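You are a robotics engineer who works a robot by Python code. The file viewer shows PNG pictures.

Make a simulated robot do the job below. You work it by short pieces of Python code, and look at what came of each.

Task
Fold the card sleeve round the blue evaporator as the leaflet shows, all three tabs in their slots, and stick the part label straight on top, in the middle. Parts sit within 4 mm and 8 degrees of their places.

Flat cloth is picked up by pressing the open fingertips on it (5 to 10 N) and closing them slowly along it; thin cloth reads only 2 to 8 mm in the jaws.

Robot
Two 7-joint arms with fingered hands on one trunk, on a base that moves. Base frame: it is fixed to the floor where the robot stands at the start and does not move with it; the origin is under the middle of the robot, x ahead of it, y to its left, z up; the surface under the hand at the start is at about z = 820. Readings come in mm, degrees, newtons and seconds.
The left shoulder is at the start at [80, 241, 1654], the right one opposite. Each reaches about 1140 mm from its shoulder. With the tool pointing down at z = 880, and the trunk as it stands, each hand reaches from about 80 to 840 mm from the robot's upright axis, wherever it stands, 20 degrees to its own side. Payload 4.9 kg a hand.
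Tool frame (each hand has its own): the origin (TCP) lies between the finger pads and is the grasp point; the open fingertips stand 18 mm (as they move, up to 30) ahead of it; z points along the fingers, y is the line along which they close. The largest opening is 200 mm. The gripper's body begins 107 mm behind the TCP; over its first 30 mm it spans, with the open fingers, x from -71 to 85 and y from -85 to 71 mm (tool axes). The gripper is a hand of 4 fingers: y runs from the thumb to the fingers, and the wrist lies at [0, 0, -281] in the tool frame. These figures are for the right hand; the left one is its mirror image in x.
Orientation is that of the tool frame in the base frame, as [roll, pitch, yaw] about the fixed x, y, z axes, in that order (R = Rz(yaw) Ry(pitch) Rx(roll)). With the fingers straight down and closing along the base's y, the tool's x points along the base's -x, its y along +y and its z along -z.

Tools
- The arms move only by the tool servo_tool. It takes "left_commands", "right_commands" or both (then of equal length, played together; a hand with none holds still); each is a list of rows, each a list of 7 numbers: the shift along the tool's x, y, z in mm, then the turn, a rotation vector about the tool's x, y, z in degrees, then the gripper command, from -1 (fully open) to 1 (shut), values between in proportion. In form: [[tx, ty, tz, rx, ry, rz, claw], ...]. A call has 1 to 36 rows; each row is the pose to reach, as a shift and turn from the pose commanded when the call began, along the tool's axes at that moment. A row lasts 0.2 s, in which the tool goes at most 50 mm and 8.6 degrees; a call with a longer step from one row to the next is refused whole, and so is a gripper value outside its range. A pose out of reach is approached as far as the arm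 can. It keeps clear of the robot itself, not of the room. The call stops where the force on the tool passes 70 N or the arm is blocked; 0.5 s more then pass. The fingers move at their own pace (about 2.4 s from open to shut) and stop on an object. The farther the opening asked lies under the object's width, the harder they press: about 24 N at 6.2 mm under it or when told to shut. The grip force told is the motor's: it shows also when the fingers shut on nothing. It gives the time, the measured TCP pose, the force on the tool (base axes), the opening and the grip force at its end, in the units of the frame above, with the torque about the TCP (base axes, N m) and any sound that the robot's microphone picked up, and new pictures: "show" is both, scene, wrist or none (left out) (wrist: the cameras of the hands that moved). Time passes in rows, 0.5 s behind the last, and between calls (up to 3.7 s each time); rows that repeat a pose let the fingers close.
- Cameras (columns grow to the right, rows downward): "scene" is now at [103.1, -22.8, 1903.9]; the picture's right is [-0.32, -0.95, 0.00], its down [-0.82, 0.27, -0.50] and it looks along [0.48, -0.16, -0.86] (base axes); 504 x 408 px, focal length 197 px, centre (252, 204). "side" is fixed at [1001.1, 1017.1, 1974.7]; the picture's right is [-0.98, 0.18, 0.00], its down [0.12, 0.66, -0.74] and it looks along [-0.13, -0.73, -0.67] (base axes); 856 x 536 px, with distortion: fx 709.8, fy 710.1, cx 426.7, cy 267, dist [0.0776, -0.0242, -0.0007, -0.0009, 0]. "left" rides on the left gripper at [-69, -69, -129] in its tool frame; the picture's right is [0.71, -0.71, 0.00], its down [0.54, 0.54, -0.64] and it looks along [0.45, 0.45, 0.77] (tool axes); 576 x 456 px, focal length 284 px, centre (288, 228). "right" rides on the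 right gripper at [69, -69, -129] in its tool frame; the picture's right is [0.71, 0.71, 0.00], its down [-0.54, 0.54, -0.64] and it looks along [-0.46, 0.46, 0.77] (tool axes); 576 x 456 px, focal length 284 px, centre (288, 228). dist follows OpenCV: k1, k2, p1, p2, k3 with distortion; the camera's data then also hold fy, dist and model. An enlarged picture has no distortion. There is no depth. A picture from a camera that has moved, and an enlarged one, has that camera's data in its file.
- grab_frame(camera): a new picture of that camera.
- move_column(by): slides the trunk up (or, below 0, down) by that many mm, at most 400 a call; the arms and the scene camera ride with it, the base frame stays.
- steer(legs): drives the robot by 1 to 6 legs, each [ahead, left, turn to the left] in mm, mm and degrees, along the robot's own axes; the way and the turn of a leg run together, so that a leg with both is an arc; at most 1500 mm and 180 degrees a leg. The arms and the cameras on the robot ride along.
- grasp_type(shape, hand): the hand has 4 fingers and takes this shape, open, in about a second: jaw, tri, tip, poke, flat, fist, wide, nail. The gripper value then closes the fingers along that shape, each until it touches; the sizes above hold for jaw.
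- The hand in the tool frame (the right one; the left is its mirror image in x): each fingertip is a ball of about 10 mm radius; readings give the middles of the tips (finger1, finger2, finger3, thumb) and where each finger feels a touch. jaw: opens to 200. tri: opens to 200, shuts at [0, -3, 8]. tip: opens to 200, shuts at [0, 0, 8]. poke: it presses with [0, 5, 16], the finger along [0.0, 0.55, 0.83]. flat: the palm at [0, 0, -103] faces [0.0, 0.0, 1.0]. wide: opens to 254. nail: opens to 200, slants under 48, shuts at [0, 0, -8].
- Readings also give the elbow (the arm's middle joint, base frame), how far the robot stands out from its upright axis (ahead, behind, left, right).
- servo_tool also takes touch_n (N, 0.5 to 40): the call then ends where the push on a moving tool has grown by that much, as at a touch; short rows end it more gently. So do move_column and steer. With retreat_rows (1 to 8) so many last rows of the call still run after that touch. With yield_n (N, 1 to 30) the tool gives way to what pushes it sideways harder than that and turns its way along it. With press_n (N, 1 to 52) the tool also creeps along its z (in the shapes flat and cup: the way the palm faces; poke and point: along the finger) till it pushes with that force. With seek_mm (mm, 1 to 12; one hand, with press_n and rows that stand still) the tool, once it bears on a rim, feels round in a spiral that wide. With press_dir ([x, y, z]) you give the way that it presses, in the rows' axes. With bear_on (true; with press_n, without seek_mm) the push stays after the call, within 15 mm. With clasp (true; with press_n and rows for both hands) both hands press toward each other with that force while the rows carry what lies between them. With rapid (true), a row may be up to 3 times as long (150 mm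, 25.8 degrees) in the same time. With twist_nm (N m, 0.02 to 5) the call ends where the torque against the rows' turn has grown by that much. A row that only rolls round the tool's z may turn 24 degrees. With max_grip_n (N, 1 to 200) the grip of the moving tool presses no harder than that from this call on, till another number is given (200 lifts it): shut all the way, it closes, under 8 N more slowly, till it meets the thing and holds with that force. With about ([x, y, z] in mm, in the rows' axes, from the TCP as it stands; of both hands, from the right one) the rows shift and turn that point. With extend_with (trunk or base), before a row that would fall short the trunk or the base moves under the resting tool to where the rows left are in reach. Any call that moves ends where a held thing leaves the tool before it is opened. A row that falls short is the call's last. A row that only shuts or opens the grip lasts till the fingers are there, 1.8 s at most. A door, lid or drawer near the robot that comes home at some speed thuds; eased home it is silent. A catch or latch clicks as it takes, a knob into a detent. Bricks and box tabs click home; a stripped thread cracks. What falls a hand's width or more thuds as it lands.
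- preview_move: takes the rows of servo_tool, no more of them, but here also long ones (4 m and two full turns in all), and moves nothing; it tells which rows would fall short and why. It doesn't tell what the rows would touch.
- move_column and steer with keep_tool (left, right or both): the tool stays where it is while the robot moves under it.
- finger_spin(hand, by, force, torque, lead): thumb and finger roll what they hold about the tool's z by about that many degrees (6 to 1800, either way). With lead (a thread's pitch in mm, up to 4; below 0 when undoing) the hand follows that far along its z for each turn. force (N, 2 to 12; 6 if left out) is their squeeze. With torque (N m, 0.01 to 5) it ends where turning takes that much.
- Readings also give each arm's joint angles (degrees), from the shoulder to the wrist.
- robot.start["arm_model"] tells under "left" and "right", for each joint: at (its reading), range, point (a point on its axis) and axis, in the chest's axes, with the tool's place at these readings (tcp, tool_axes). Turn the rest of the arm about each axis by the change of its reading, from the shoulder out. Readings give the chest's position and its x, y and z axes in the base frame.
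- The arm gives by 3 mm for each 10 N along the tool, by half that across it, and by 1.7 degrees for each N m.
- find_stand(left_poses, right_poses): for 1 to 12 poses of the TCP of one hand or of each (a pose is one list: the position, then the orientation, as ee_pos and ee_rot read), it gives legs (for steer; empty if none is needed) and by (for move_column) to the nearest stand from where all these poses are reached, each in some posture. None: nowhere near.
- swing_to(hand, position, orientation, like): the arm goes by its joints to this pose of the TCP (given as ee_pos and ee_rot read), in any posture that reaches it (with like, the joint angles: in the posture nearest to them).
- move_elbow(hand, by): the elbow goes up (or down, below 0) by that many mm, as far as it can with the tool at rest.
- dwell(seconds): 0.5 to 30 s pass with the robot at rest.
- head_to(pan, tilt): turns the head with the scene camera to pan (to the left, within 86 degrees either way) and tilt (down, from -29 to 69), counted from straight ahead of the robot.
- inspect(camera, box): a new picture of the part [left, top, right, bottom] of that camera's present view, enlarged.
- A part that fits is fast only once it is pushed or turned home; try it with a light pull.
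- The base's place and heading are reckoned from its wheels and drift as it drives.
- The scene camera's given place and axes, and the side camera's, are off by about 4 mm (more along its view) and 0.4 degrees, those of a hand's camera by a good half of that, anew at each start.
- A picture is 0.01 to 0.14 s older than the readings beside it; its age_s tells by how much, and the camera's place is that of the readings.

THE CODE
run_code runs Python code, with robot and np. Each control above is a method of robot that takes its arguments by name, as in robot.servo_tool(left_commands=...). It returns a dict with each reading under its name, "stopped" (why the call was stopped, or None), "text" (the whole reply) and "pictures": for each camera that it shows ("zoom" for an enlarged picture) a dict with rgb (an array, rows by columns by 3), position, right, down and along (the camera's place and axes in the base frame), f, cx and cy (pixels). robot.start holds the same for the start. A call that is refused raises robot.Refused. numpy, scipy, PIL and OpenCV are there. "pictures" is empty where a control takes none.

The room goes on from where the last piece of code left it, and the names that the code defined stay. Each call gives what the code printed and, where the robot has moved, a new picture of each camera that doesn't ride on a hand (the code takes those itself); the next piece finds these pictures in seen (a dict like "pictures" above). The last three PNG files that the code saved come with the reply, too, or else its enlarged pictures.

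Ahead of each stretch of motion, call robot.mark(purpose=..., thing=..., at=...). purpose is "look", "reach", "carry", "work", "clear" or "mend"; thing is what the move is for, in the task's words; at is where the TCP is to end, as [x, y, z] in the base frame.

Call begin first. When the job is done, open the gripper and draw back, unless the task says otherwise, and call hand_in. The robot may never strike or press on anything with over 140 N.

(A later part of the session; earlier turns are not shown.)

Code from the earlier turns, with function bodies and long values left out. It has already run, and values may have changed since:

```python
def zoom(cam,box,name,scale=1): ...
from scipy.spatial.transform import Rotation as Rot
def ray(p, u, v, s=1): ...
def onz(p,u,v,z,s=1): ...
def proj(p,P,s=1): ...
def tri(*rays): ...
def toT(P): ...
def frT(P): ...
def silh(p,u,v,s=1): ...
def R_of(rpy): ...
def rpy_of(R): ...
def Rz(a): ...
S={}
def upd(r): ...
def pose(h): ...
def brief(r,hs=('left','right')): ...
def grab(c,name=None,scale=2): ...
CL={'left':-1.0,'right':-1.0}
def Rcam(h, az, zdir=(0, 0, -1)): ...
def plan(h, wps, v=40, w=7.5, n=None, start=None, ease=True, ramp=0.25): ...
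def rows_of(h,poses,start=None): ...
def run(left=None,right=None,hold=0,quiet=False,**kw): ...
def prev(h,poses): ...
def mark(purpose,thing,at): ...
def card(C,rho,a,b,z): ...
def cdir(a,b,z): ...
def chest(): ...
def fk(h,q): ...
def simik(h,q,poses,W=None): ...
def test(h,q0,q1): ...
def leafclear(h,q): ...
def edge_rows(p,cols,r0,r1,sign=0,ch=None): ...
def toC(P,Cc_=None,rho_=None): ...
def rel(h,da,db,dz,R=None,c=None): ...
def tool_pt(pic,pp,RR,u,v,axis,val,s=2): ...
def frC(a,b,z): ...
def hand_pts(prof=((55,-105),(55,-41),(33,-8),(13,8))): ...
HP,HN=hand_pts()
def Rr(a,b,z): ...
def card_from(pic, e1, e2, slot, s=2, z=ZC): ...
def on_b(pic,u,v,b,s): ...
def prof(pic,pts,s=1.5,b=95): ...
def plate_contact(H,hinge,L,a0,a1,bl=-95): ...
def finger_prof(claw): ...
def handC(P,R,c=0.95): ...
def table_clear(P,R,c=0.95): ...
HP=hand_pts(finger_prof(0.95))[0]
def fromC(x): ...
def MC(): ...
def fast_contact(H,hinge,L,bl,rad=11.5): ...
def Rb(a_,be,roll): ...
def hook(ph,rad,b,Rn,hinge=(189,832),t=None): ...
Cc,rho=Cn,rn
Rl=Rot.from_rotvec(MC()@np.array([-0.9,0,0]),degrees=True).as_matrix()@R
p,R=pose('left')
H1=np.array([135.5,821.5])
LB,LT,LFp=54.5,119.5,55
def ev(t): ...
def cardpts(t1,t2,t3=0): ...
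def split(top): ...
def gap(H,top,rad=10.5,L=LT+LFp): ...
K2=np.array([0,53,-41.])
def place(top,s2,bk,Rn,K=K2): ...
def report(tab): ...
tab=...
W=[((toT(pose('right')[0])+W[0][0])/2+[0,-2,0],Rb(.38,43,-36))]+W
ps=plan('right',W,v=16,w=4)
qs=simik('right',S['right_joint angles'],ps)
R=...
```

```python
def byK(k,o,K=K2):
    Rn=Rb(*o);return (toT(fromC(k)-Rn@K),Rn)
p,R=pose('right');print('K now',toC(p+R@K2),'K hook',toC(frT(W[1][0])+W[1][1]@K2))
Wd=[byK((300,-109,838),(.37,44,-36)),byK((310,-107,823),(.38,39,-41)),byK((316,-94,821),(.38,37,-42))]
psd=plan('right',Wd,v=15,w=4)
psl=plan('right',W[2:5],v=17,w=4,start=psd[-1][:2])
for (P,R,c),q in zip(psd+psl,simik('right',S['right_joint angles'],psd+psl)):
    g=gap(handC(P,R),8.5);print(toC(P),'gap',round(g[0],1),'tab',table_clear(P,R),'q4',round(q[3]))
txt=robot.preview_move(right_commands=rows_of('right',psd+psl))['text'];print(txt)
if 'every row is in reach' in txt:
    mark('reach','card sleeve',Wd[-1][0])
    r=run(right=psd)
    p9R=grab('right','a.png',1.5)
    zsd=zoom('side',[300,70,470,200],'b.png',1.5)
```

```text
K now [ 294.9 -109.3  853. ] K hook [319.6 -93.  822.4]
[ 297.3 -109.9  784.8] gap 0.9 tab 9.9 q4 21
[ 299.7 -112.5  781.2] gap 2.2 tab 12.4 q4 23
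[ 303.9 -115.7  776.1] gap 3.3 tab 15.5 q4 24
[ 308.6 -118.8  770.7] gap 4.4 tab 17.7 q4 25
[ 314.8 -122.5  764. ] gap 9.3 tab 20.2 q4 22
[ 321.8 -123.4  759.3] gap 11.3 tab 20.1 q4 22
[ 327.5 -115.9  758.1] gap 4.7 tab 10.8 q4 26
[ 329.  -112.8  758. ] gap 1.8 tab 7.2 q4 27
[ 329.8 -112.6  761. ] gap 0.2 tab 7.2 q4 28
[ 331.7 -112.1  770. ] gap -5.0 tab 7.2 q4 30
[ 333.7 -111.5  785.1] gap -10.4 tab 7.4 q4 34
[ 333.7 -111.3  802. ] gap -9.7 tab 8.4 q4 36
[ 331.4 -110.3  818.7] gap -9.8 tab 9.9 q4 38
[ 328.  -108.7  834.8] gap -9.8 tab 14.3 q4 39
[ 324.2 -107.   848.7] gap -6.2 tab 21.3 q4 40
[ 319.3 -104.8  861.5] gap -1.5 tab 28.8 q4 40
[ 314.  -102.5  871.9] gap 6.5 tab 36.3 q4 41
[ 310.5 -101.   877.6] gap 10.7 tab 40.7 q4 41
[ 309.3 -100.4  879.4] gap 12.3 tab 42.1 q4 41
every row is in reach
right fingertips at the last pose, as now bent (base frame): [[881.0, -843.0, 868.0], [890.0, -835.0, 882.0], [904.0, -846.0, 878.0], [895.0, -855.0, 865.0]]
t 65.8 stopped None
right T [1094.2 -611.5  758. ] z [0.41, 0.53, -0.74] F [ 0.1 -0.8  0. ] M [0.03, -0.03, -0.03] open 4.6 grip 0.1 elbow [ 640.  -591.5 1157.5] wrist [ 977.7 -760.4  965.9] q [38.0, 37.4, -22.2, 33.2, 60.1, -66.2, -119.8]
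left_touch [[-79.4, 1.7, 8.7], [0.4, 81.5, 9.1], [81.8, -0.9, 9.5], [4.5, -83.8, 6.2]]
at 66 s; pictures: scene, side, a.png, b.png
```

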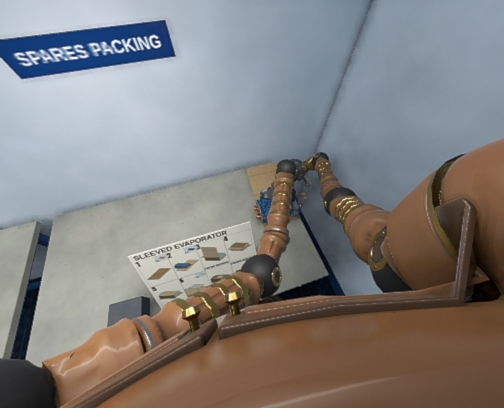

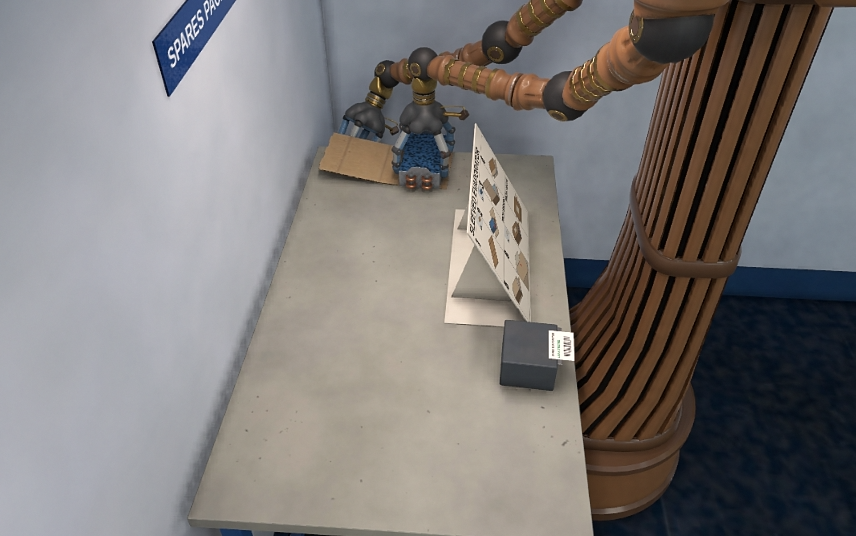

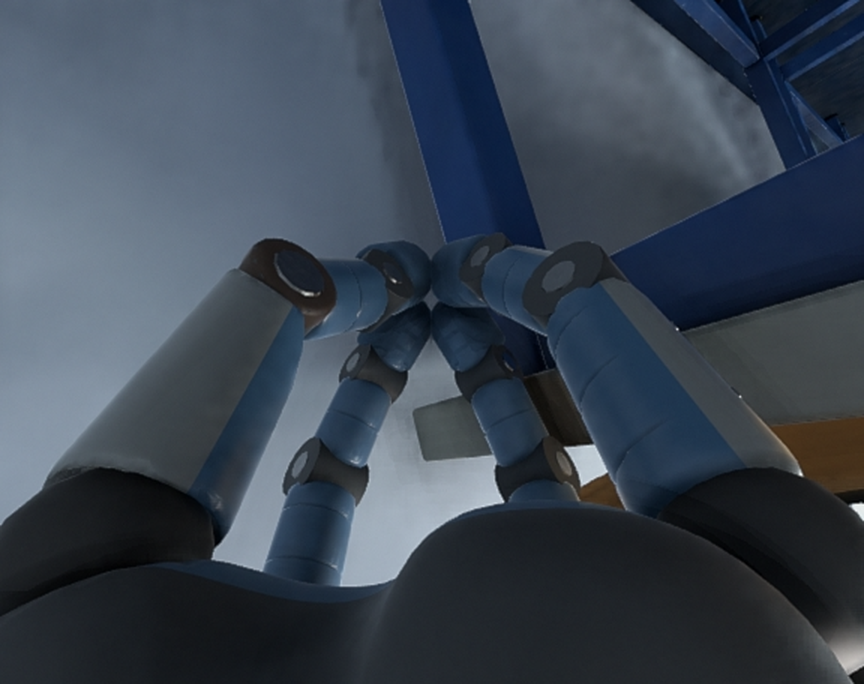

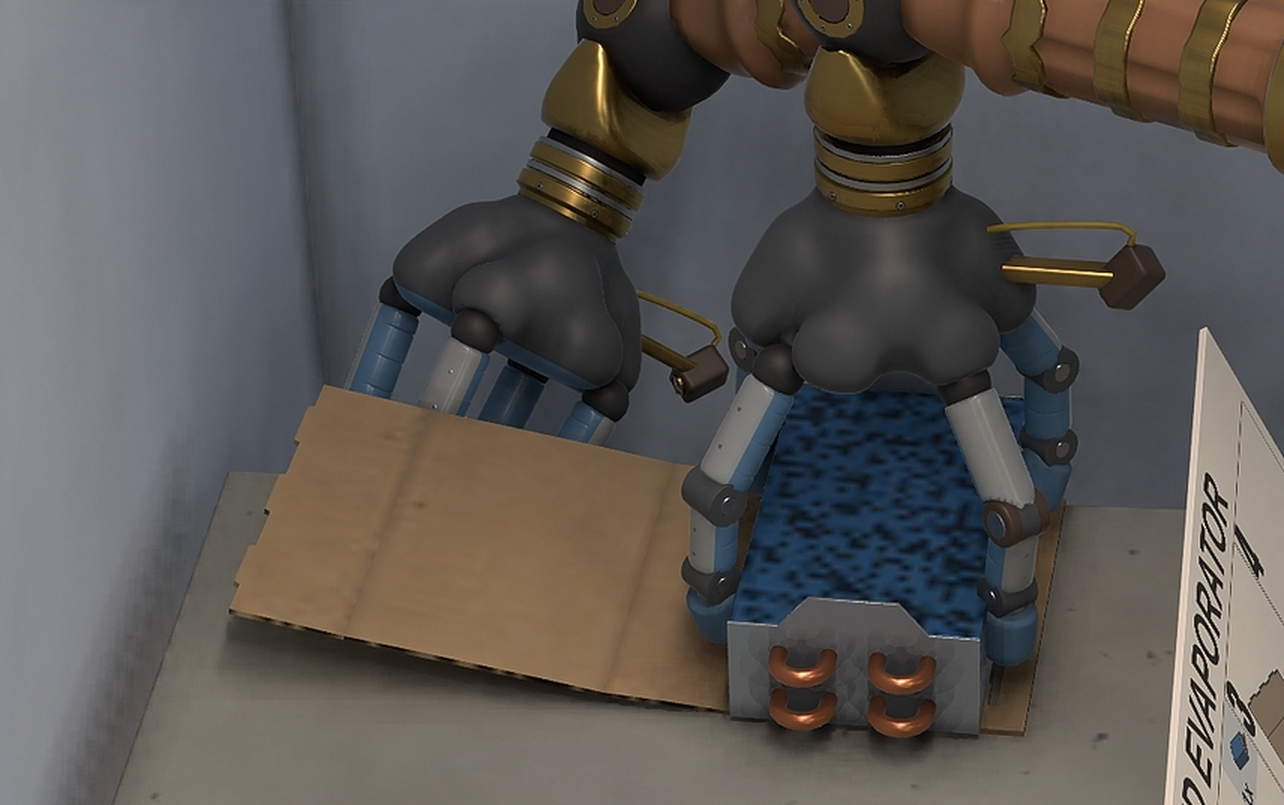

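```python
mark('work','card sleeve',W[5][0])
ps=plan('right',W[2:6],v=16,w=4)
r=run(right=ps,hold=3);brief(r,['left'])
p9R=grab('right','a.png',1.5)
zsd=zoom('side',[300,70,470,200],'b.png',1.5)
zL=zoom('left',[170,40,500,130],'c.png',1.5)
```

```text
t 70.5 stopped None
right T [1046.6 -588.   918.8] z [0.06, 0.7, -0.71] F [-0.  -0.7 -0.1] M [0.08, 0.0, 0.04] open 4.5 grip 0.1 elbow [ 648.2 -618.1 1176.7] wrist [1029.7 -785.9 1117.5] q [42.3, 41.6, -28.2, 49.6, 61.6, -99.9, -143.8]
left_mean force [0.0, 1.32, 10.11]
left_touch [[-79.3, 2.4, 8.5], [0.3, 82.0, 9.4], [81.8, -0.4, 9.4], [5.7, -83.6, 5.6]]
right_mean force [0.36, -1.02, -0.35]
right_touch [None, [2.3, 64.8, -54.0], None, None]
t 70.5 stopped None
left T [ 847.9 -483.5  858. ] z [-0.0, -0.0, -1.0] F [-0.1  1.8 10.8] M [0.16, -0.2, 0.02] open 154.3 grip 18.2 elbow [ 499.4 -247.4 1184.5] wrist [ 848.7 -482.8 1139. ] q [-77.9, 44.7, 58.0, 60.7, -36.4, -88.4, -18.2]
at 70 s; pictures: scene, side, a.png, b.png, c.png
```

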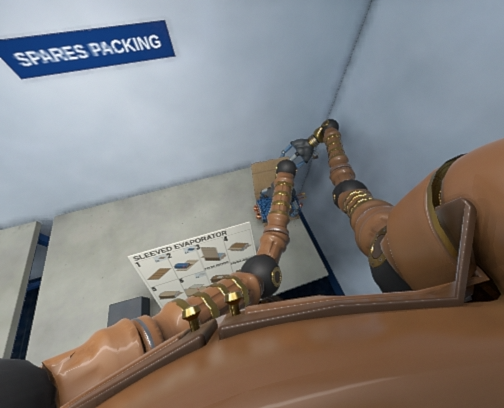

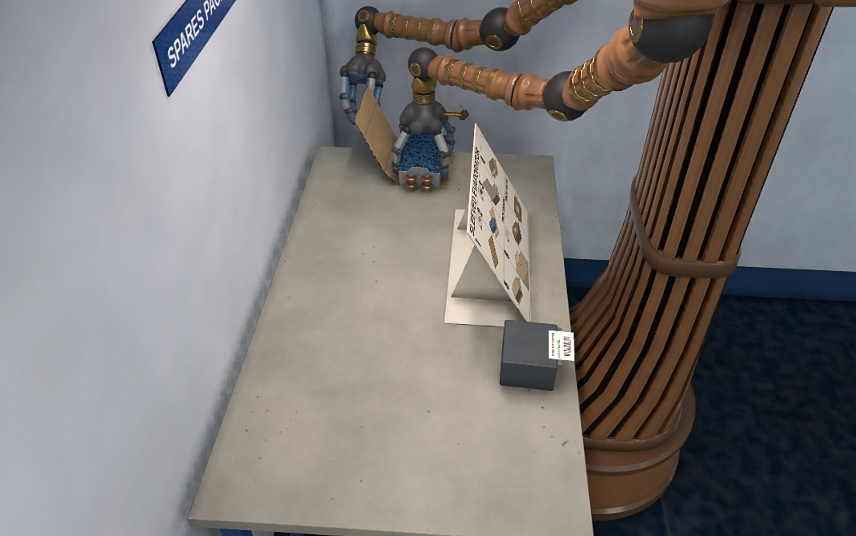

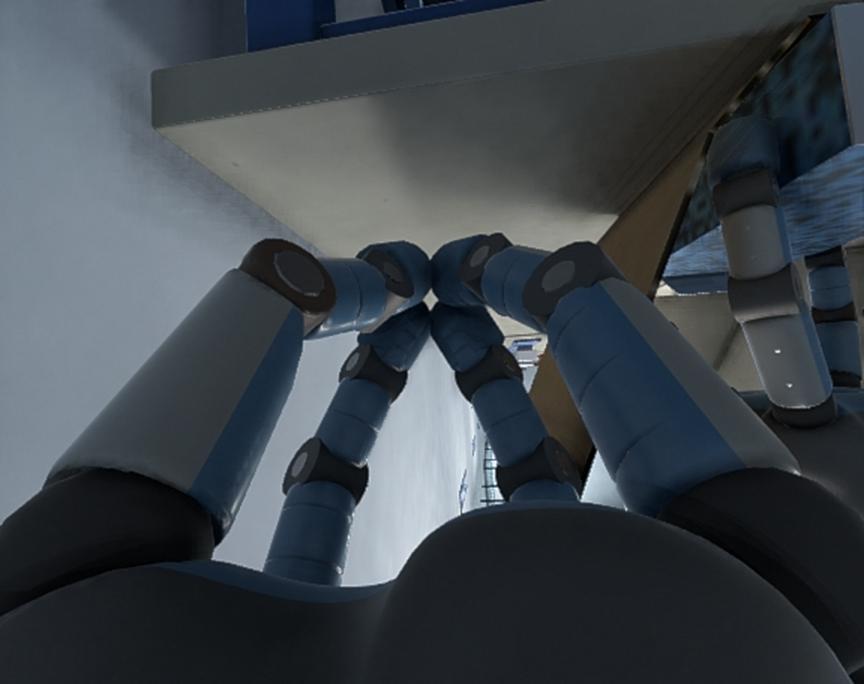

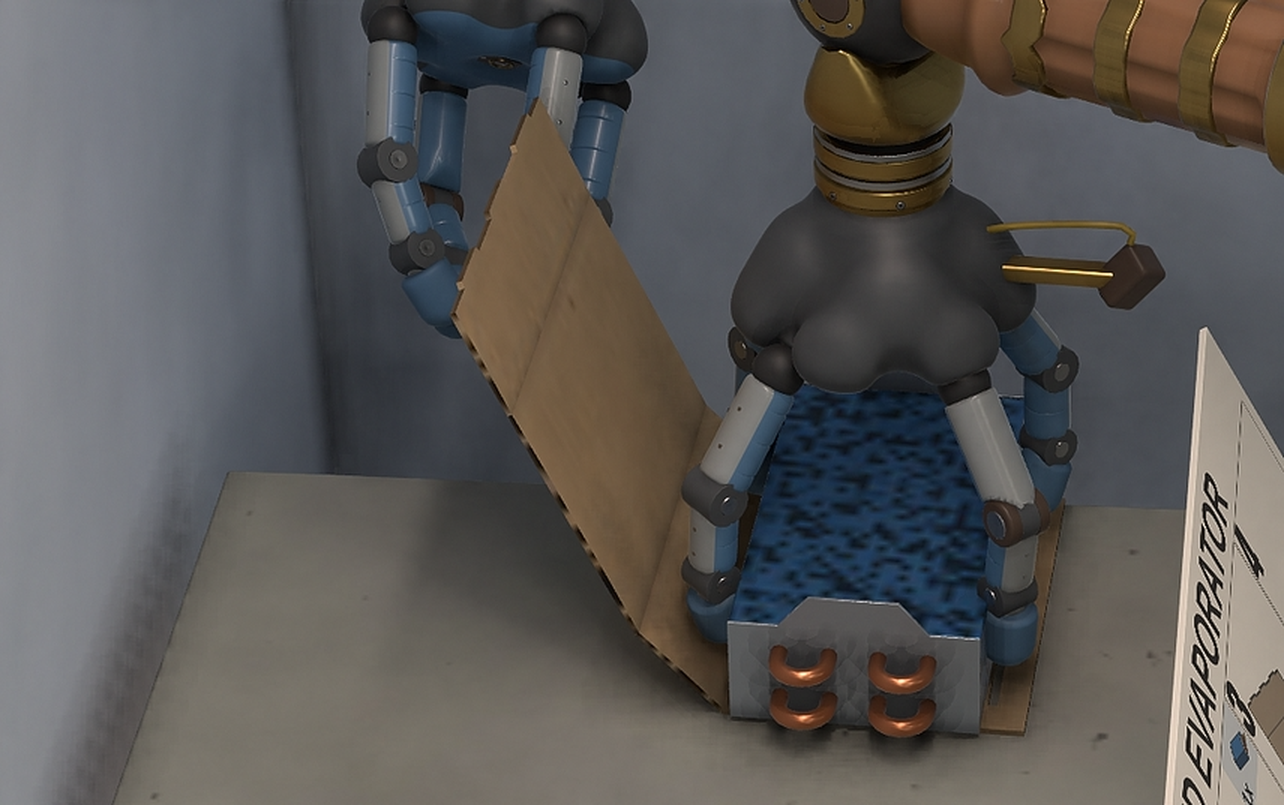

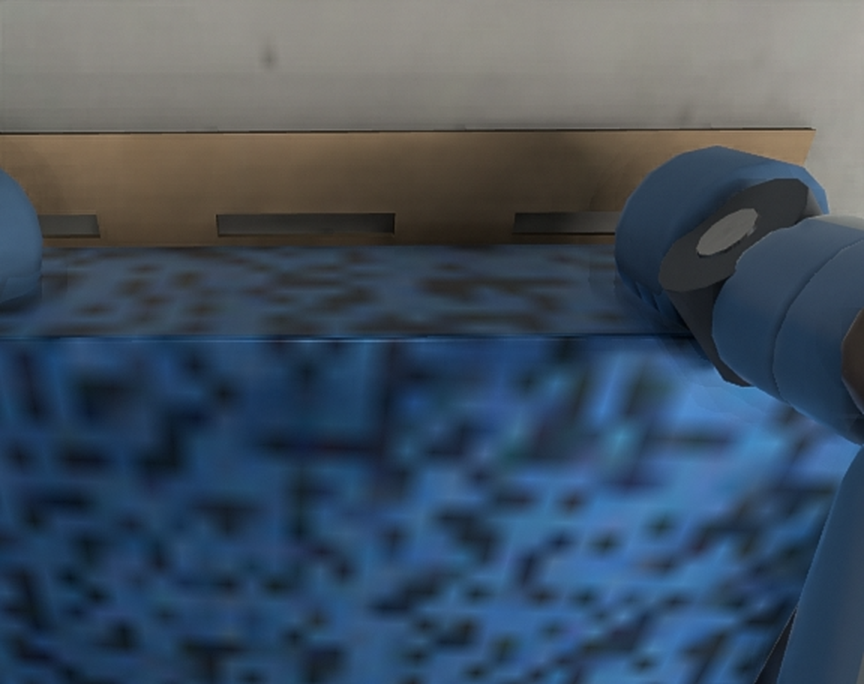

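```python
k=on_b(zsd,1026,730,95,1.5)
Q=prof(zsd,[(1026,730),(727,711),(640,632),(512,414),(454,316)])
def split(top):
    t1=min(top-19,50);return t1,top-t1
W=report([(76,140,-82,(-.11,42,-96)),(82,142,-55,(-.16,36,-103)),(84,143,-8,(-.15,32,-105))])
ps=plan('right',W,v=18,w=4)
for (P,R,c),q in list(zip(ps,simik('right',S['right_joint angles'],ps)))[::3]: print(toC(P),q)
txt=robot.preview_move(right_commands=rows_of('right',ps))['text'];print(txt)
if 'every row is in reach' in txt:
    mark('work','card sleeve',W[-1][0])
    r=run(right=ps,hold=2);brief(r,['left'])
    zsd=zoom('side',[300,50,470,200],'b.png',1.5)
```

```text
[[0.0, 823.0], [135.8, 820.6], [174.1, 860.0], [225.8, 968.3], [248.1, 1014.6]] len [135.8  55.  120.   51.4] ang [-1.  45.8 64.5 64.3]
76 TCP [253.  -76.5 940.1] contact 2 0.7 s 156 b -95 wedge 5 tab 97.1
82 TCP [238.5 -49.7 947.3] contact 2 1.0 s 142 b -55 wedge 0 tab 104.6
84 TCP [235.2  -5.3 950.1] contact 2 1.0 s 143 b -8 wedge 0 tab 107.5
[279.3 -91.1 920. ] [  41.5   42.8  -28.2   47.2   61.8  -99.5 -144.9]
[261.4 -84.6 934.2] [  42.3   42.5  -30.5   51.3   61.1 -104.2 -148.9]
[242.7 -60.  945.6] [  42.6   40.5  -34.3   60.    58.6 -108.4 -150.9]
[234.7 -16.4 949.9] [  41.8   37.1  -37.    69.5   55.3 -109.1 -147.1]
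every row is in reach
right fingertips at the last pose, as now bent (base frame): [[839.0, -739.0, 936.0], [839.0, -725.0, 946.0], [857.0, -724.0, 946.0], [857.0, -740.0, 936.0]]
t 74.5 stopped None
right T [1005.1 -499.1  949.5] z [-0.12, 0.53, -0.84] F [ 1.4 -0.5  0.1] M [0.02, 0.07, 0.0] open 4.7 grip 0.1 elbow [ 622.7 -621.5 1157.3] wrist [1038.5 -649.1 1184.7] q [48.5, 39.6, -50.7, 72.6, 63.3, -104.4, -142.4]
left_mean force [-0.98, 0.31, 9.89]
left_touch [[-78.0, 2.0, 8.8], [0.4, 81.6, 9.6], [82.2, -1.0, 10.0], [5.0, -82.4, 7.5]]
right_mean force [0.72, -0.64, -0.26]
right_touch [None, [5.1, 62.5, -49.2], None, None]
t 74.5 stopped None
left T [ 847.8 -483.4  858.1] z [-0.0, -0.0, -1.0] F [-0.9  0.8 10.6] M [0.18, -0.17, 0.05] open 154.4 grip 18.1 elbow [ 500.  -249.8 1182.5] wrist [ 848.6 -482.8 1139.1] q [-77.9, 44.8, 57.9, 60.7, -36.4, -88.4, -18.2]
at 75 s; pictures: scene, side, b.png
```

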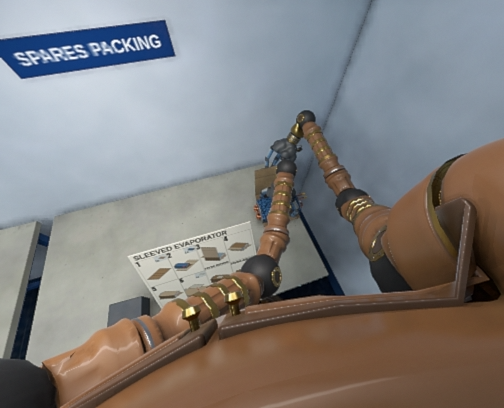

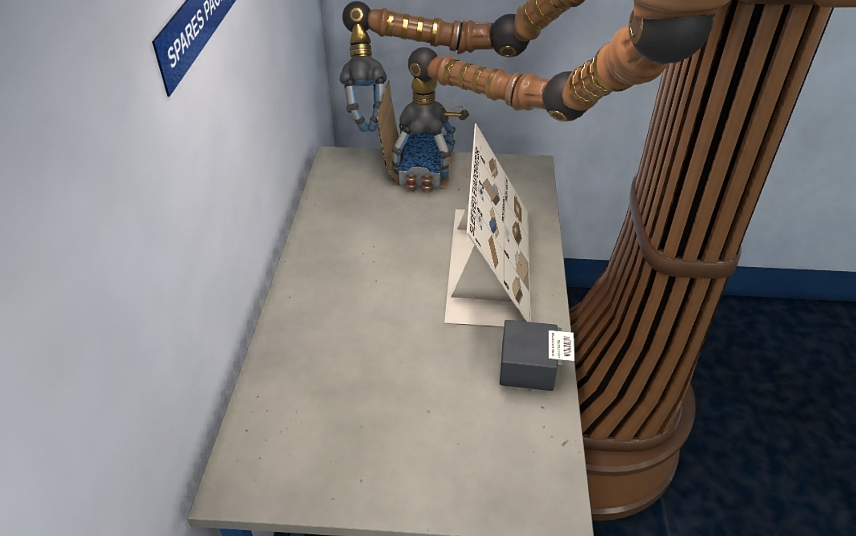

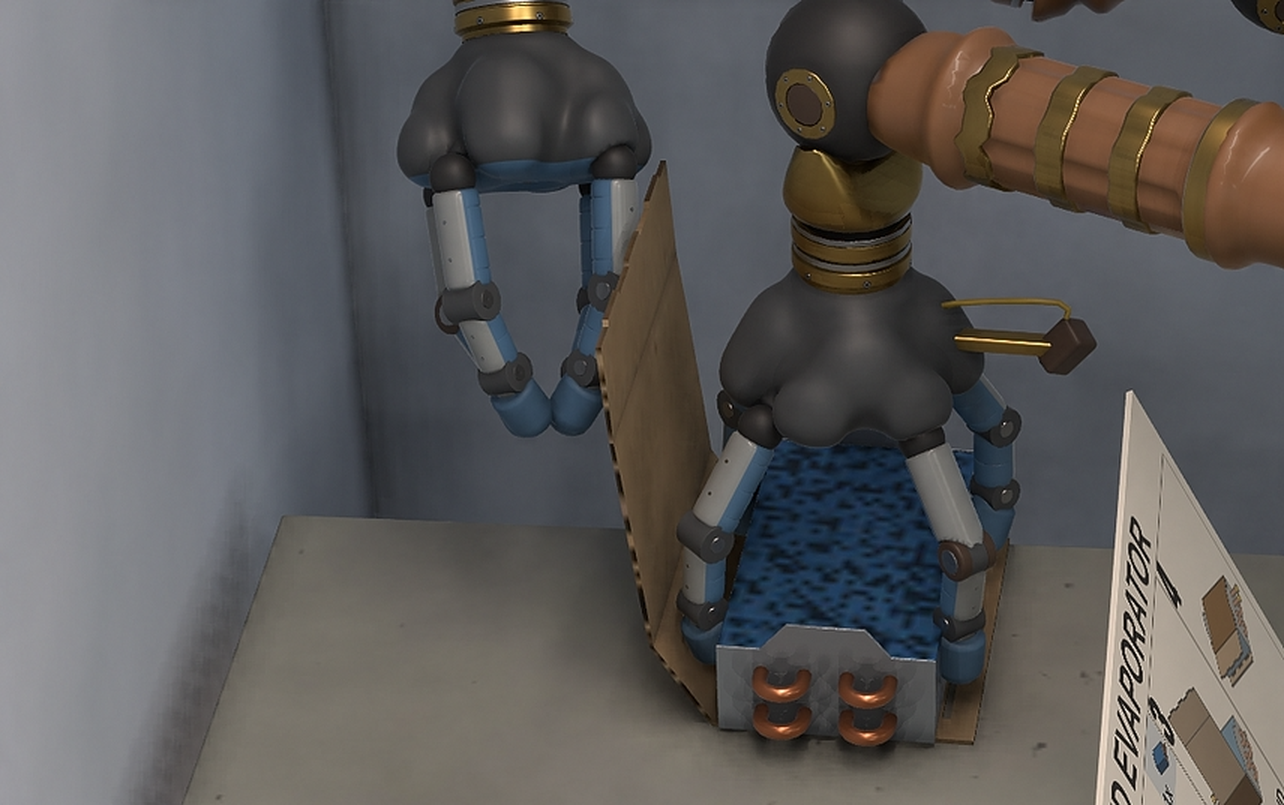

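```python
def segdist(a,b,c,d):
    t=np.linspace(0,1,25)[:,None];A=a+(b-a)*t;B=c+(d-c)*t
    return np.linalg.norm(A[:,None]-B[None],axis=2).min()
def armgap(ql,qr):
    pl,_,L,_=fk('left',ql);pr,_,Rr_,_=fk('right',qr)
    sl=[(L[1],L[3]),(L[3],L[5]),(L[5],L[5]+0.6*(pl-L[5]))];sr=[(Rr_[1],Rr_[3]),(Rr_[3],Rr_[5]),(Rr_[5],Rr_[5]+0.6*(pr-Rr_[5]))]
    return round(min(segdist(*x,*y) for x in sl for y in sr))
p,R=pose('left');pc=toC(p)
RLs=Rcam('left',180+rho,cdir(-0.05,0,-1))
ps=[(p+[0,0,3.5],R,-0.76)]*2
CL['left']=-0.76
ps+=plan('left',[(frC(pc[0]-1,pc[1],892),R,-0.76),(frC(pc[0]-30,pc[1]+2,922),R,-0.8),(frC(-140,5,925),RLs,-1)],v=36,start=ps[0][:2])
qs=simik('left',S['left_joint angles'],ps)
for (P,R_,c),q in list(zip(ps,qs))[::2]: print(toC(P),leafclear('left',q),armgap(q,S['right_joint angles']),q)
txt=robot.preview_move(left_commands=rows_of('left',ps))['text'];print(txt)
if 'every row is in reach' in txt:
    mark('clear','blue evaporator',toT(ps[-1][0]))
    r=run(left=ps,hold=1);brief(r,['right'])
    zsd=zoom('side',[300,50,470,200],'b.png',1.5)
    p10L=grab('left','a.png',2)
```

```text
[ 76.    1.3 861.6] (array([229.6, 116.6, 235.7]), array([ 506.1, -253.1, 1188.5])) 159 [-76.6  45.5  57.7  59.2 -36.8 -88.2 -18.3]
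[ 75.9   1.3 868.6] (array([231.3, 119.9, 235.7]), array([ 504.5, -254.3, 1189.2])) 158 [-77.   45.6  57.7  60.1 -36.8 -89.1 -18.6]
[ 58.3   2.6 916.5] (array([251.9, 144.6, 224. ]), array([ 480.1, -259.4, 1186.8])) 157 [-81.3  45.2  57.9  69.3 -36.8 -96.1 -19.9]
[ -9.7   5.2 923.9] (array([288.1, 158.7, 190.6]), array([ 425.7, -243.8, 1161.2])) 160 [ -91.    40.8   60.4   80.   -34.6 -101.6  -17.9]
[-79.2   5.7 924.8] (array([320.3, 179.1, 177.9]), array([ 378.3, -221. , 1140.2])) 160 [-100.8   37.    63.3   87.8  -32.3 -105.6  -14. ]
[-133.     5.1  925. ] (array([343. , 200.6, 175.1]), array([ 345.8, -200.2, 1127.2])) 142 [-108.6   34.5   65.6   92.6  -30.6 -108.   -10. ]
every row is in reach
left fingertips at the last pose, as now bent (base frame): [[419.0, -645.0, 913.0], [536.0, -684.0, 907.0], [572.0, -573.0, 906.0], [454.0, -531.0, 912.0]]
t 78.0 stopped None
left T [ 631.  -466.5  917.9] z [-0.05, 0.0, -1.0] F [-0.1  0.3  0.6] M [-0.06, 0.01, -0.01] open 197.0 grip 0.0 elbow [ 363.5 -168.6 1107.4] wrist [ 646.2 -466.8 1198.5] q [-107.1, 29.4, 58.9, 93.7, -23.9, -109.9, -4.4]
right_touch [None, [6.1, 64.0, -63.8], None, None]
t 78.0 stopped None
right T [1005.1 -499.3  949.4] z [-0.12, 0.54, -0.84] F [1.1 0.2 0.2] M [0.04, 0.03, 0.01] open 4.6 grip 0.1 elbow [ 622.1 -623.4 1157.3] wrist [1038.3 -649.6 1184.4] q [48.4, 39.7, -50.7, 72.5, 63.3, -104.4, -142.5]
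at 78 s; pictures: scene, side, b.png, a.png
```

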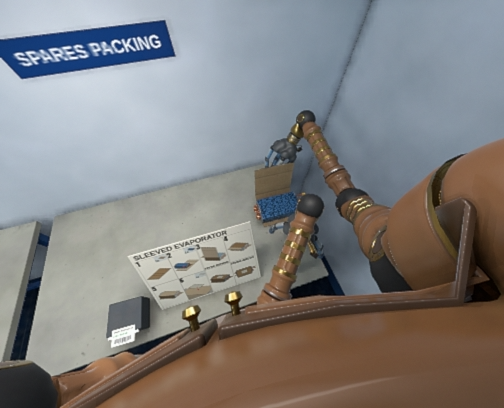

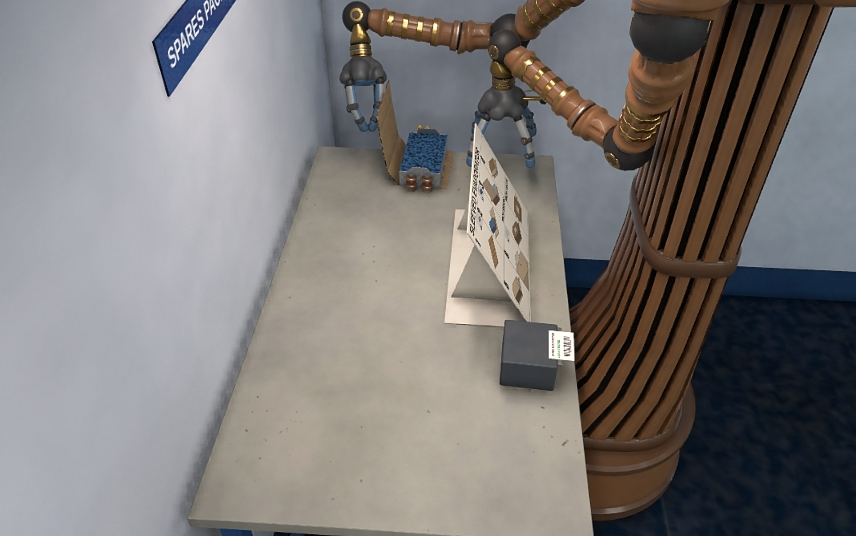

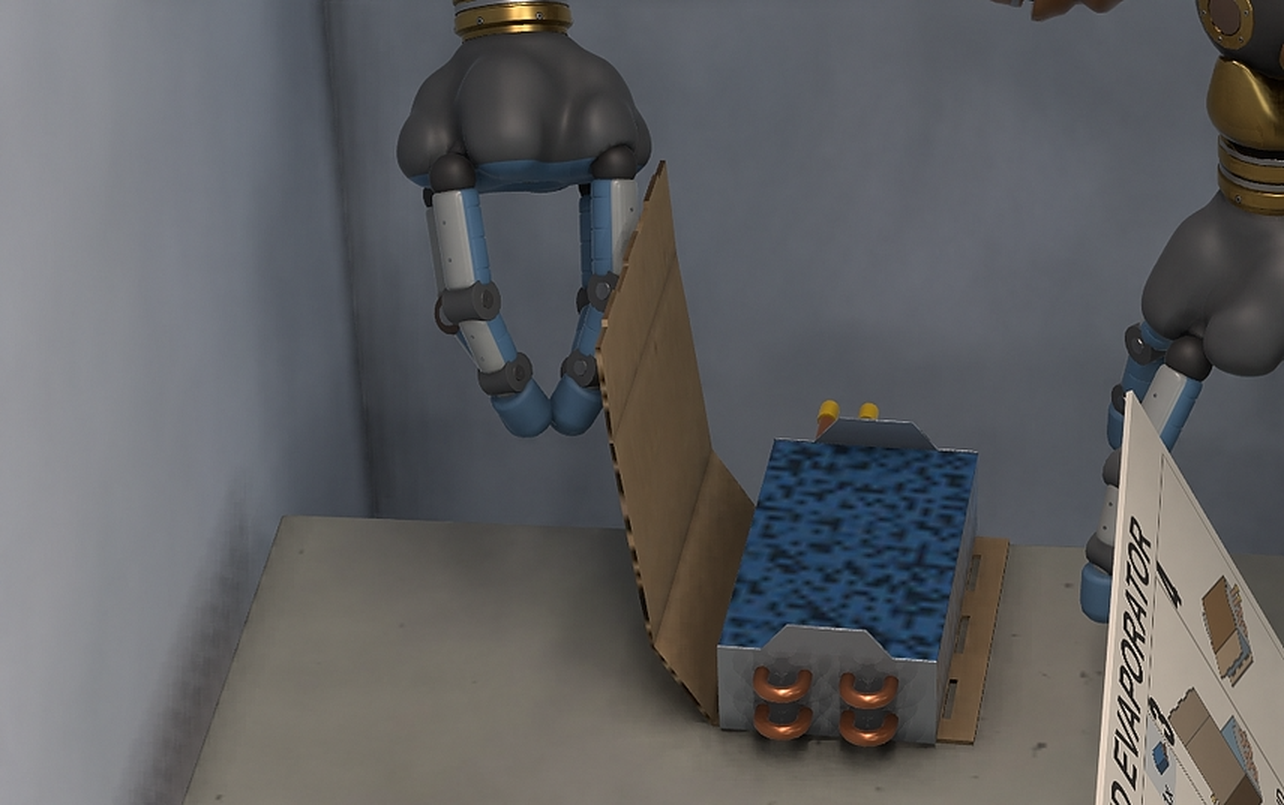

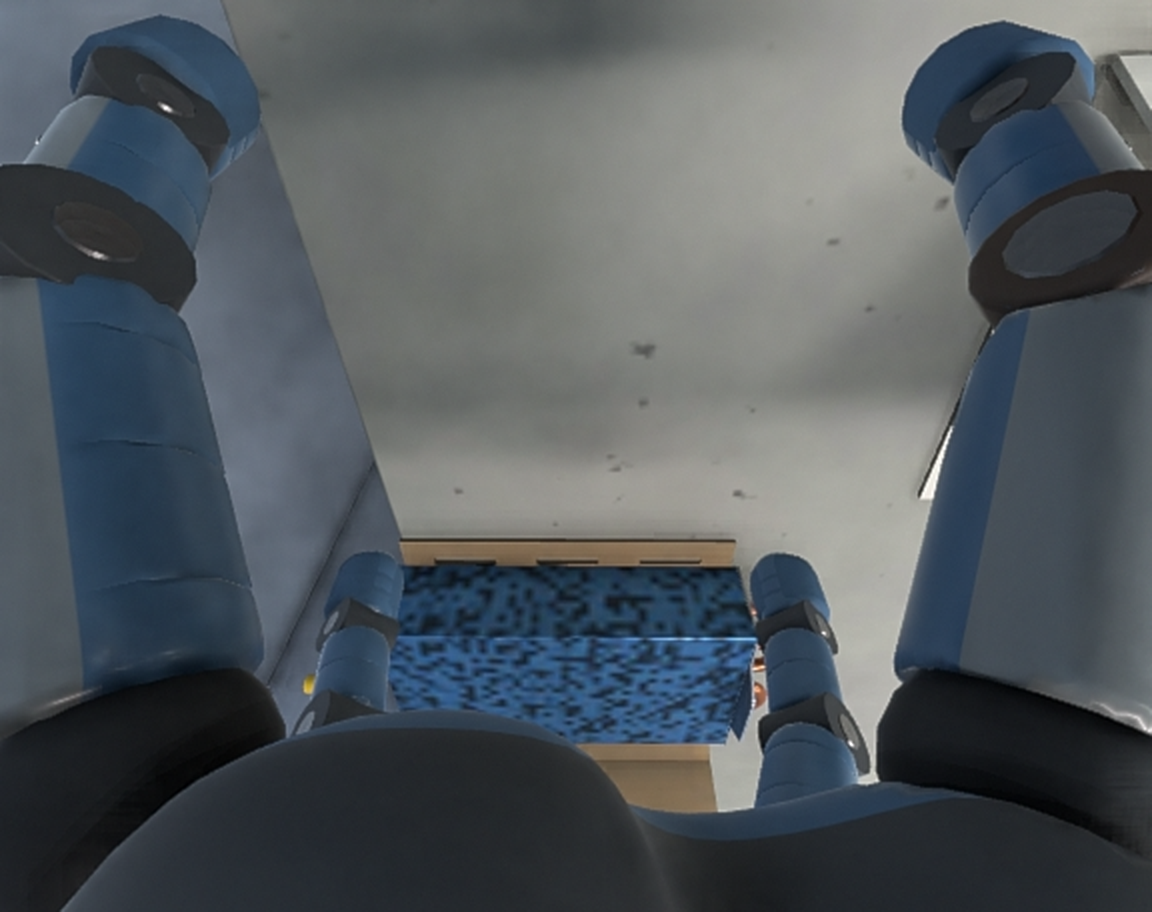

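```python
zs6=zoom('scene',[240,155,320,235],'a.png',2)
k=on_b(zsd,974,741,95,1.5);Q=prof(zsd,[(974,741),(716,722),(653,650),(614,446),(598,350)])
def split(top):
    t1=min(top-29,91);return t1,top-t1
def place2(top,s2,bk,Rn,c):
    HPc=hand_pts(finger_prof(c))[0];r_=10+50*(1-c);K=np.array([r_/2,r_/2,8])
    t1,t2=split(top);c2=cardpts(t1,t2)[0];P=c2+s2*ev(top);n=ev(top-90);M=MC().T@Rn;H0=HPc@M.T
    for off in np.arange(110,-20,-0.25):
        q=P+off*n;T=np.array([q[0],bk,q[1]])-M@K
        g=gap(H0+T,top,12)
        if g[0]<=0: return T,g,(H0+T)
t1,t2=split(84);c2=cardpts(t1,t2)[0];print('tcp s2 now',(toC(pose('right')[0])[[0,2]]-c2)@ev(84))
W=[]
for top,s2,bk,o,c in[(91,92,-3,(-.14,20,-99),0.55),(100,96,-1,(-.12,8,-93),0.05),(112,98,0,(-.12,0,-90),-0.44),(125,99,0,(-.13,0,-90),-0.44),(140,99,0,(-.15,0,-90),-0.44),(155,99,0,(-.17,0,-90),-0.44),(168,99,0,(-.19,0,-90),-0.44),(177,99,0,(-.19,0,-90),-0.44)]:
    Rn=Rb(*o);T,g,H=place2(top,s2,bk,Rn,c);print(top,T,HN[g[1]][0],float(HN[g[1]][1]),'s',round(g[2]),'tips',H[47],H[47+96]);W.append((frC(*T),Rn,c))
ps=plan('right',W,v=17,w=4.5)
qs=simik('right',S['right_joint angles'],ps)
for (P,R,c),q in list(zip(ps,qs))[::2]: print(toC(P),round(c,2),q,armgap(S['left_joint angles'],q),toT(fk('right',q)[2][3]))
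print(len(ps),robot.preview_move(right_commands=rows_of('right',ps))['text'])
```

```text
[[0.0, 823.0], [135.0, 822.2], [166.6, 864.3], [181.6, 983.8], [187.1, 1036.9]] len [135.   52.7 120.4  53.4] ang [-0.3 53.1 82.8 84.1]
tcp s2 now 89.81803729077724
91 [220.8  -1.2 968. ] 2 1.0 s 160 tips [200.8 -24.2 954. ] [238.6  27.1 967. ]
100 [193.6   0.7 973.7] 2 1.0 s 165 tips [154.4 -41.2 964.4] [230.8  44.7 967.2]
112 [174.8  -0.  971.8] 1 3.0 s 98 tips [116.3 -58.  970.9] [231.5  58.  956.9]
125 [146.1  -0.  964.4] 1 3.0 s 99 tips [ 87.6 -58.  964. ] [202.6  58.  948.9]
140 [125.  -0. 948.] 1 3.0 s 99 tips [ 66.4 -58.  948.8] [181.1  58.  931.4]
155 [108.4  -0.  926.7] 2 3.0 s 99 tips [ 49.9 -58.  928.7] [164.2  58.  909. ]
168 [ 98.7  -0.  905.2] 1 3.0 s 99 tips [ 40.2 -58.  908.3] [154.1  58.  886.3]
177 [ 94.8  -0.  890. ] 1 3.0 s 99 tips [ 36.3 -58.  893.2] [150.2  58.  871.1]
[233.7  -4.9 950.1] 0.94 [  47.7   40.3  -50.6   71.3   63.2 -103.9 -142.4] 137 [ 624.5 -625.1 1161.7]
[231.7  -3.9 955.8] 0.84 [  48.    40.1  -51.5   74.2   61.1 -104.8 -138.7] 137 [ 622.7 -625.1 1160.4]
[225.2  -2.1 964.8] 0.65 [  48.5   39.7  -53.4   79.4   56.9 -106.9 -131.6] 138 [ 619.7 -624.4 1157.8]
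[212.5  -0.2 971. ] 0.37 [  49.2   38.8  -56.2   85.7   50.8 -109.8 -123.3] 137 [ 613.6 -621.4 1151.9]
[193.9   0.7 973.7] 0.06 [  50.2   37.4  -59.4   91.8   44.3 -113.3 -115.8] 137 [ 604.7 -616.7 1143.4]
[175.2   0.  971.9] -0.43 [  50.7   36.4  -63.3   96.1   37.6 -116.9 -109.7] 129 [ 599.2 -611.4 1137. ]
[143.2  -0.  963. ] -0.44 [  54.8   33.   -65.9  100.5   35.7 -118.8 -110. ] 117 [ 572.4 -606.3 1119.9]
[118.3  -0.  940.8] -0.44 [  58.3   29.9  -68.8  101.7   33.5 -119.1 -111.3] 105 [ 549.7 -598.  1105.6]
[102.2  -0.  914.4] -0.44 [  61.    27.6  -71.3  100.8   31.6 -118.1 -112.8] 96 [ 533.6 -589.9 1095.7]
[ 96.1  -0.  896.3] -0.44 [  62.3   26.4  -72.8   99.7   30.3 -116.7 -113.8] 91 [ 525.7 -585.  1090.8]
[ 94.8   0.  890. ] -0.44 [  62.8   26.   -73.3   99.3   29.8 -116.1 -114.2] 90 [ 523.  -583.3 1089.3]
21 every row is in reach
right fingertips at the last pose, as now bent (base frame): [[704.0, -695.0, 881.0], [710.0, -678.0, 882.0], [727.0, -683.0, 878.0], [721.0, -701.0, 878.0]]
at 78 s; pictures: scene, side, a.png
```

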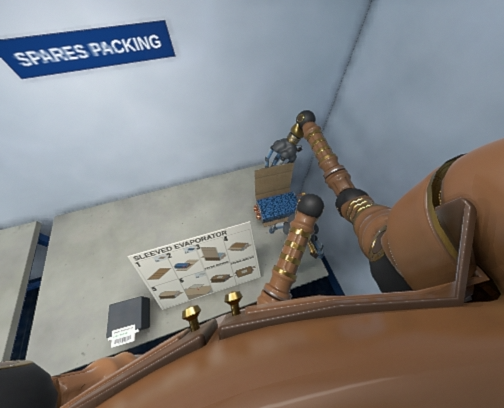

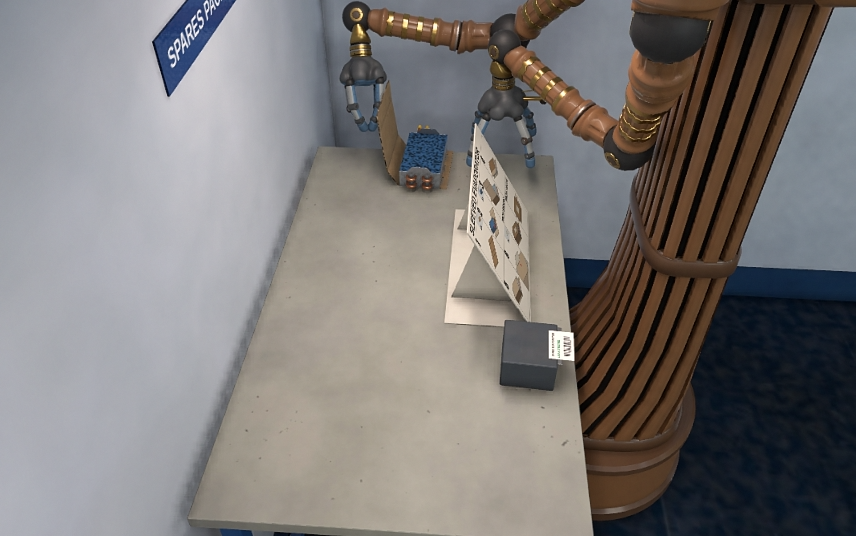

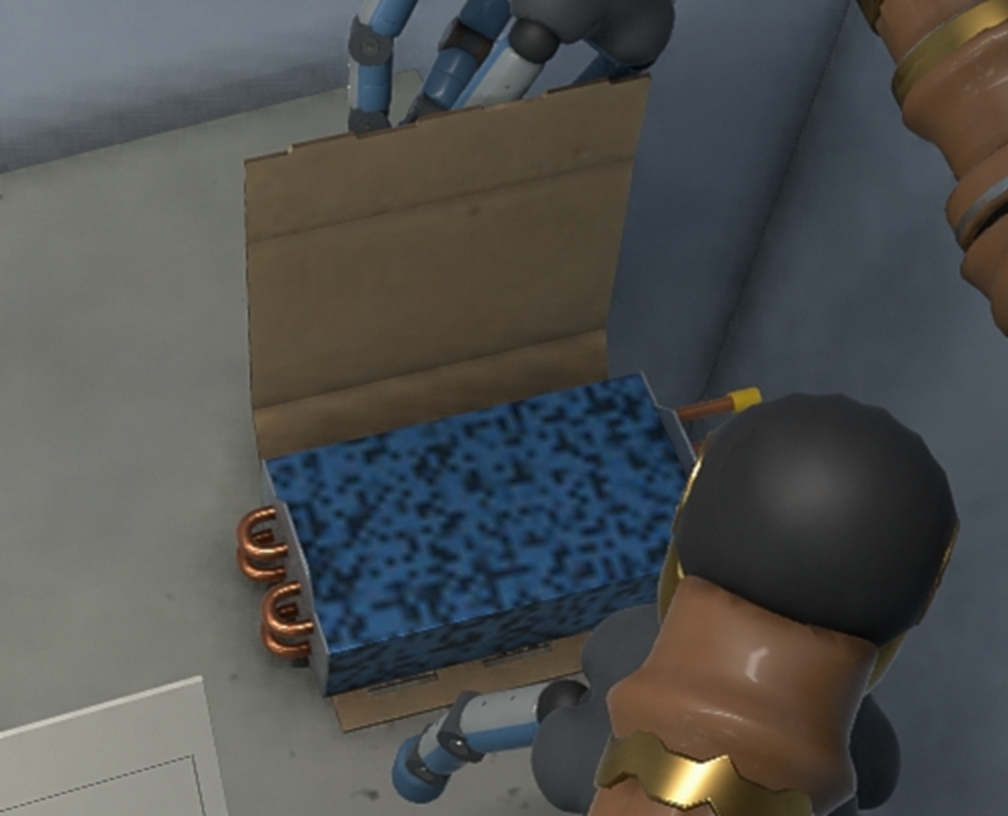

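```python
def on_a(pic,u,v,a,s):
    o,d=ray(pic,u,v,s);o1=toC(o);d1=toC(o+d)-o1;return o1+d1*(a-o1[0])/d1[0]
print('evap rear top',toC(onz(zs6,264,461,873,2)),toC(onz(zs6,643,373,873,2)),'front left top/bottom',toC(onz(zs6,329,654,873,2)),toC(onz(zs6,326,696,823,2)))
print('card c2',toC(onz(zs6,253,410,865,2)),toC(onz(zs6,606,328,865,2)),'c3',toC(onz(zs6,248,243,984,2)),toC(onz(zs6,634,156,984,2)),'near left',toC(onz(zs6,344,730,823,2)))
print('left cam: card',toC(onz(p10L,402,541,823,2)),toC(onz(p10L,734,541,823,2)),'evap',toC(onz(p10L,740,568,823,2)))
```

```text
evap rear top [130.  100.2 873. ] [ 129.5 -102.9  873. ] front left top/bottom [ 18.4  99.9 873. ] [ 19.2  98.8 823. ]
card c2 [165.7  95.8 865. ] [166.  -97.9 865. ] c3 [182.5  95.1 984. ] [183.8 -98.1 984. ] near left [ -0.7  95.5 823. ]
left cam: card [ -0.1 -93.9 823. ] [ -0.9  94.8 823. ] evap [ 21.5 102.1 823. ]
at 78 s; pictures: none, as the robot has not moved
```

```python
mark('work','card sleeve',W[-1][0])
r=upd(robot.move_elbow(hand='right',by=100));brief(r,['right'])
ps=plan('right',W,v=17,w=4.5)
qs=simik('right',S['right_joint angles'],ps)
for (P,R,c),q in list(zip(ps,qs))[::4]+[(ps[-1],qs[-1])]: print(toC(P),round(c,2),q,armgap(S['left_joint angles'],q),toT(fk('right',q)[2][3]))
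ps=plan('right',W[:5],v=17,w=4.5)
txt=robot.preview_move(right_commands=rows_of('right',ps))['text'];print(txt)
if 'every row is in reach' in txt:
    r=run(right=ps,hold=1);print(S['right_fingertips'])
    zsd=zoom('side',[300,50,470,200],'b.png',1.5)
    p11R=grab('right','a.png',1.5)
```

```text
t 79.7 stopped None
right T [1005.5 -498.8  949.5] z [-0.12, 0.53, -0.84] F [ 1.1  0.3 -0.3] M [-0.02, 0.06, 0.0] open 4.6 grip 0.1 elbow [ 634.  -718.7 1261.8] wrist [1038.6 -648.7 1184.9] q [58.1, 59.4, -88.1, 72.6, 93.3, -82.1, -137.7]
[234.1  -4.5 950.2] 0.94 [  57.1   59.6  -88.    71.4   93.3  -82.1 -137.7] 223 [ 636.8 -720.9 1260.6]
[225.2  -2.  964.9] 0.65 [  57.8   62.8  -91.2   79.5   87.7  -82.1 -123.6] 236 [ 638.7 -733.1 1280.2]
[193.7   0.7 973.7] 0.05 [ 57.9  67.  -97.   91.9  77.2 -84.7 -99.7] 251 [ 644.5 -744.2 1306.1]
[143.1  -0.  962.9] -0.44 [  59.4   67.8 -102.3  100.5   71.4  -88.1  -87.2] 232 [ 636.1 -751.6 1308.2]
[102.2  -0.  914.4] -0.44 [  61.6   64.7 -107.1  100.9   69.3  -86.7  -87. ] 207 [ 616.5 -751.1 1283.2]
[ 94.8   0.  890. ] -0.44 [  61.8   63.2 -108.8   99.4   68.   -85.3  -87.7] 200 [ 612.4 -746.7 1272. ]
[ 94.8   0.  890. ] -0.44 [  61.8   63.2 -108.8   99.4   68.   -85.3  -87.7] 200 [ 612.4 -746.7 1272. ]
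every row is in reach
right fingertips at the last pose, as now bent (base frame): [[732.0, -704.0, 939.0], [738.0, -688.0, 940.0], [755.0, -693.0, 936.0], [750.0, -710.0, 936.0]]
t 83.5 stopped None
right T [ 897.1 -489.5  945.4] z [-0.15, 0.0, -0.99] F [ 1.9 -0.   0.1] M [-0.01, 0.02, 0.04] open 144.8 grip 0.1 elbow [ 625.2 -755.7 1297.4] wrist [ 938.1 -490.7 1223.4] q [61.4, 66.6, -104.3, 102.7, 69.8, -88.0, -86.4]
right_touch [[87.3, 5.9, 18.6], None, None, None]
[[84.3, 0.5, 7.7], [0.3, 82.1, 8.3], [-81.2, -0.2, 8.2], [0.2, -82.5, 7.4]]
at 83 s; pictures: scene, side, b.png, a.png
```

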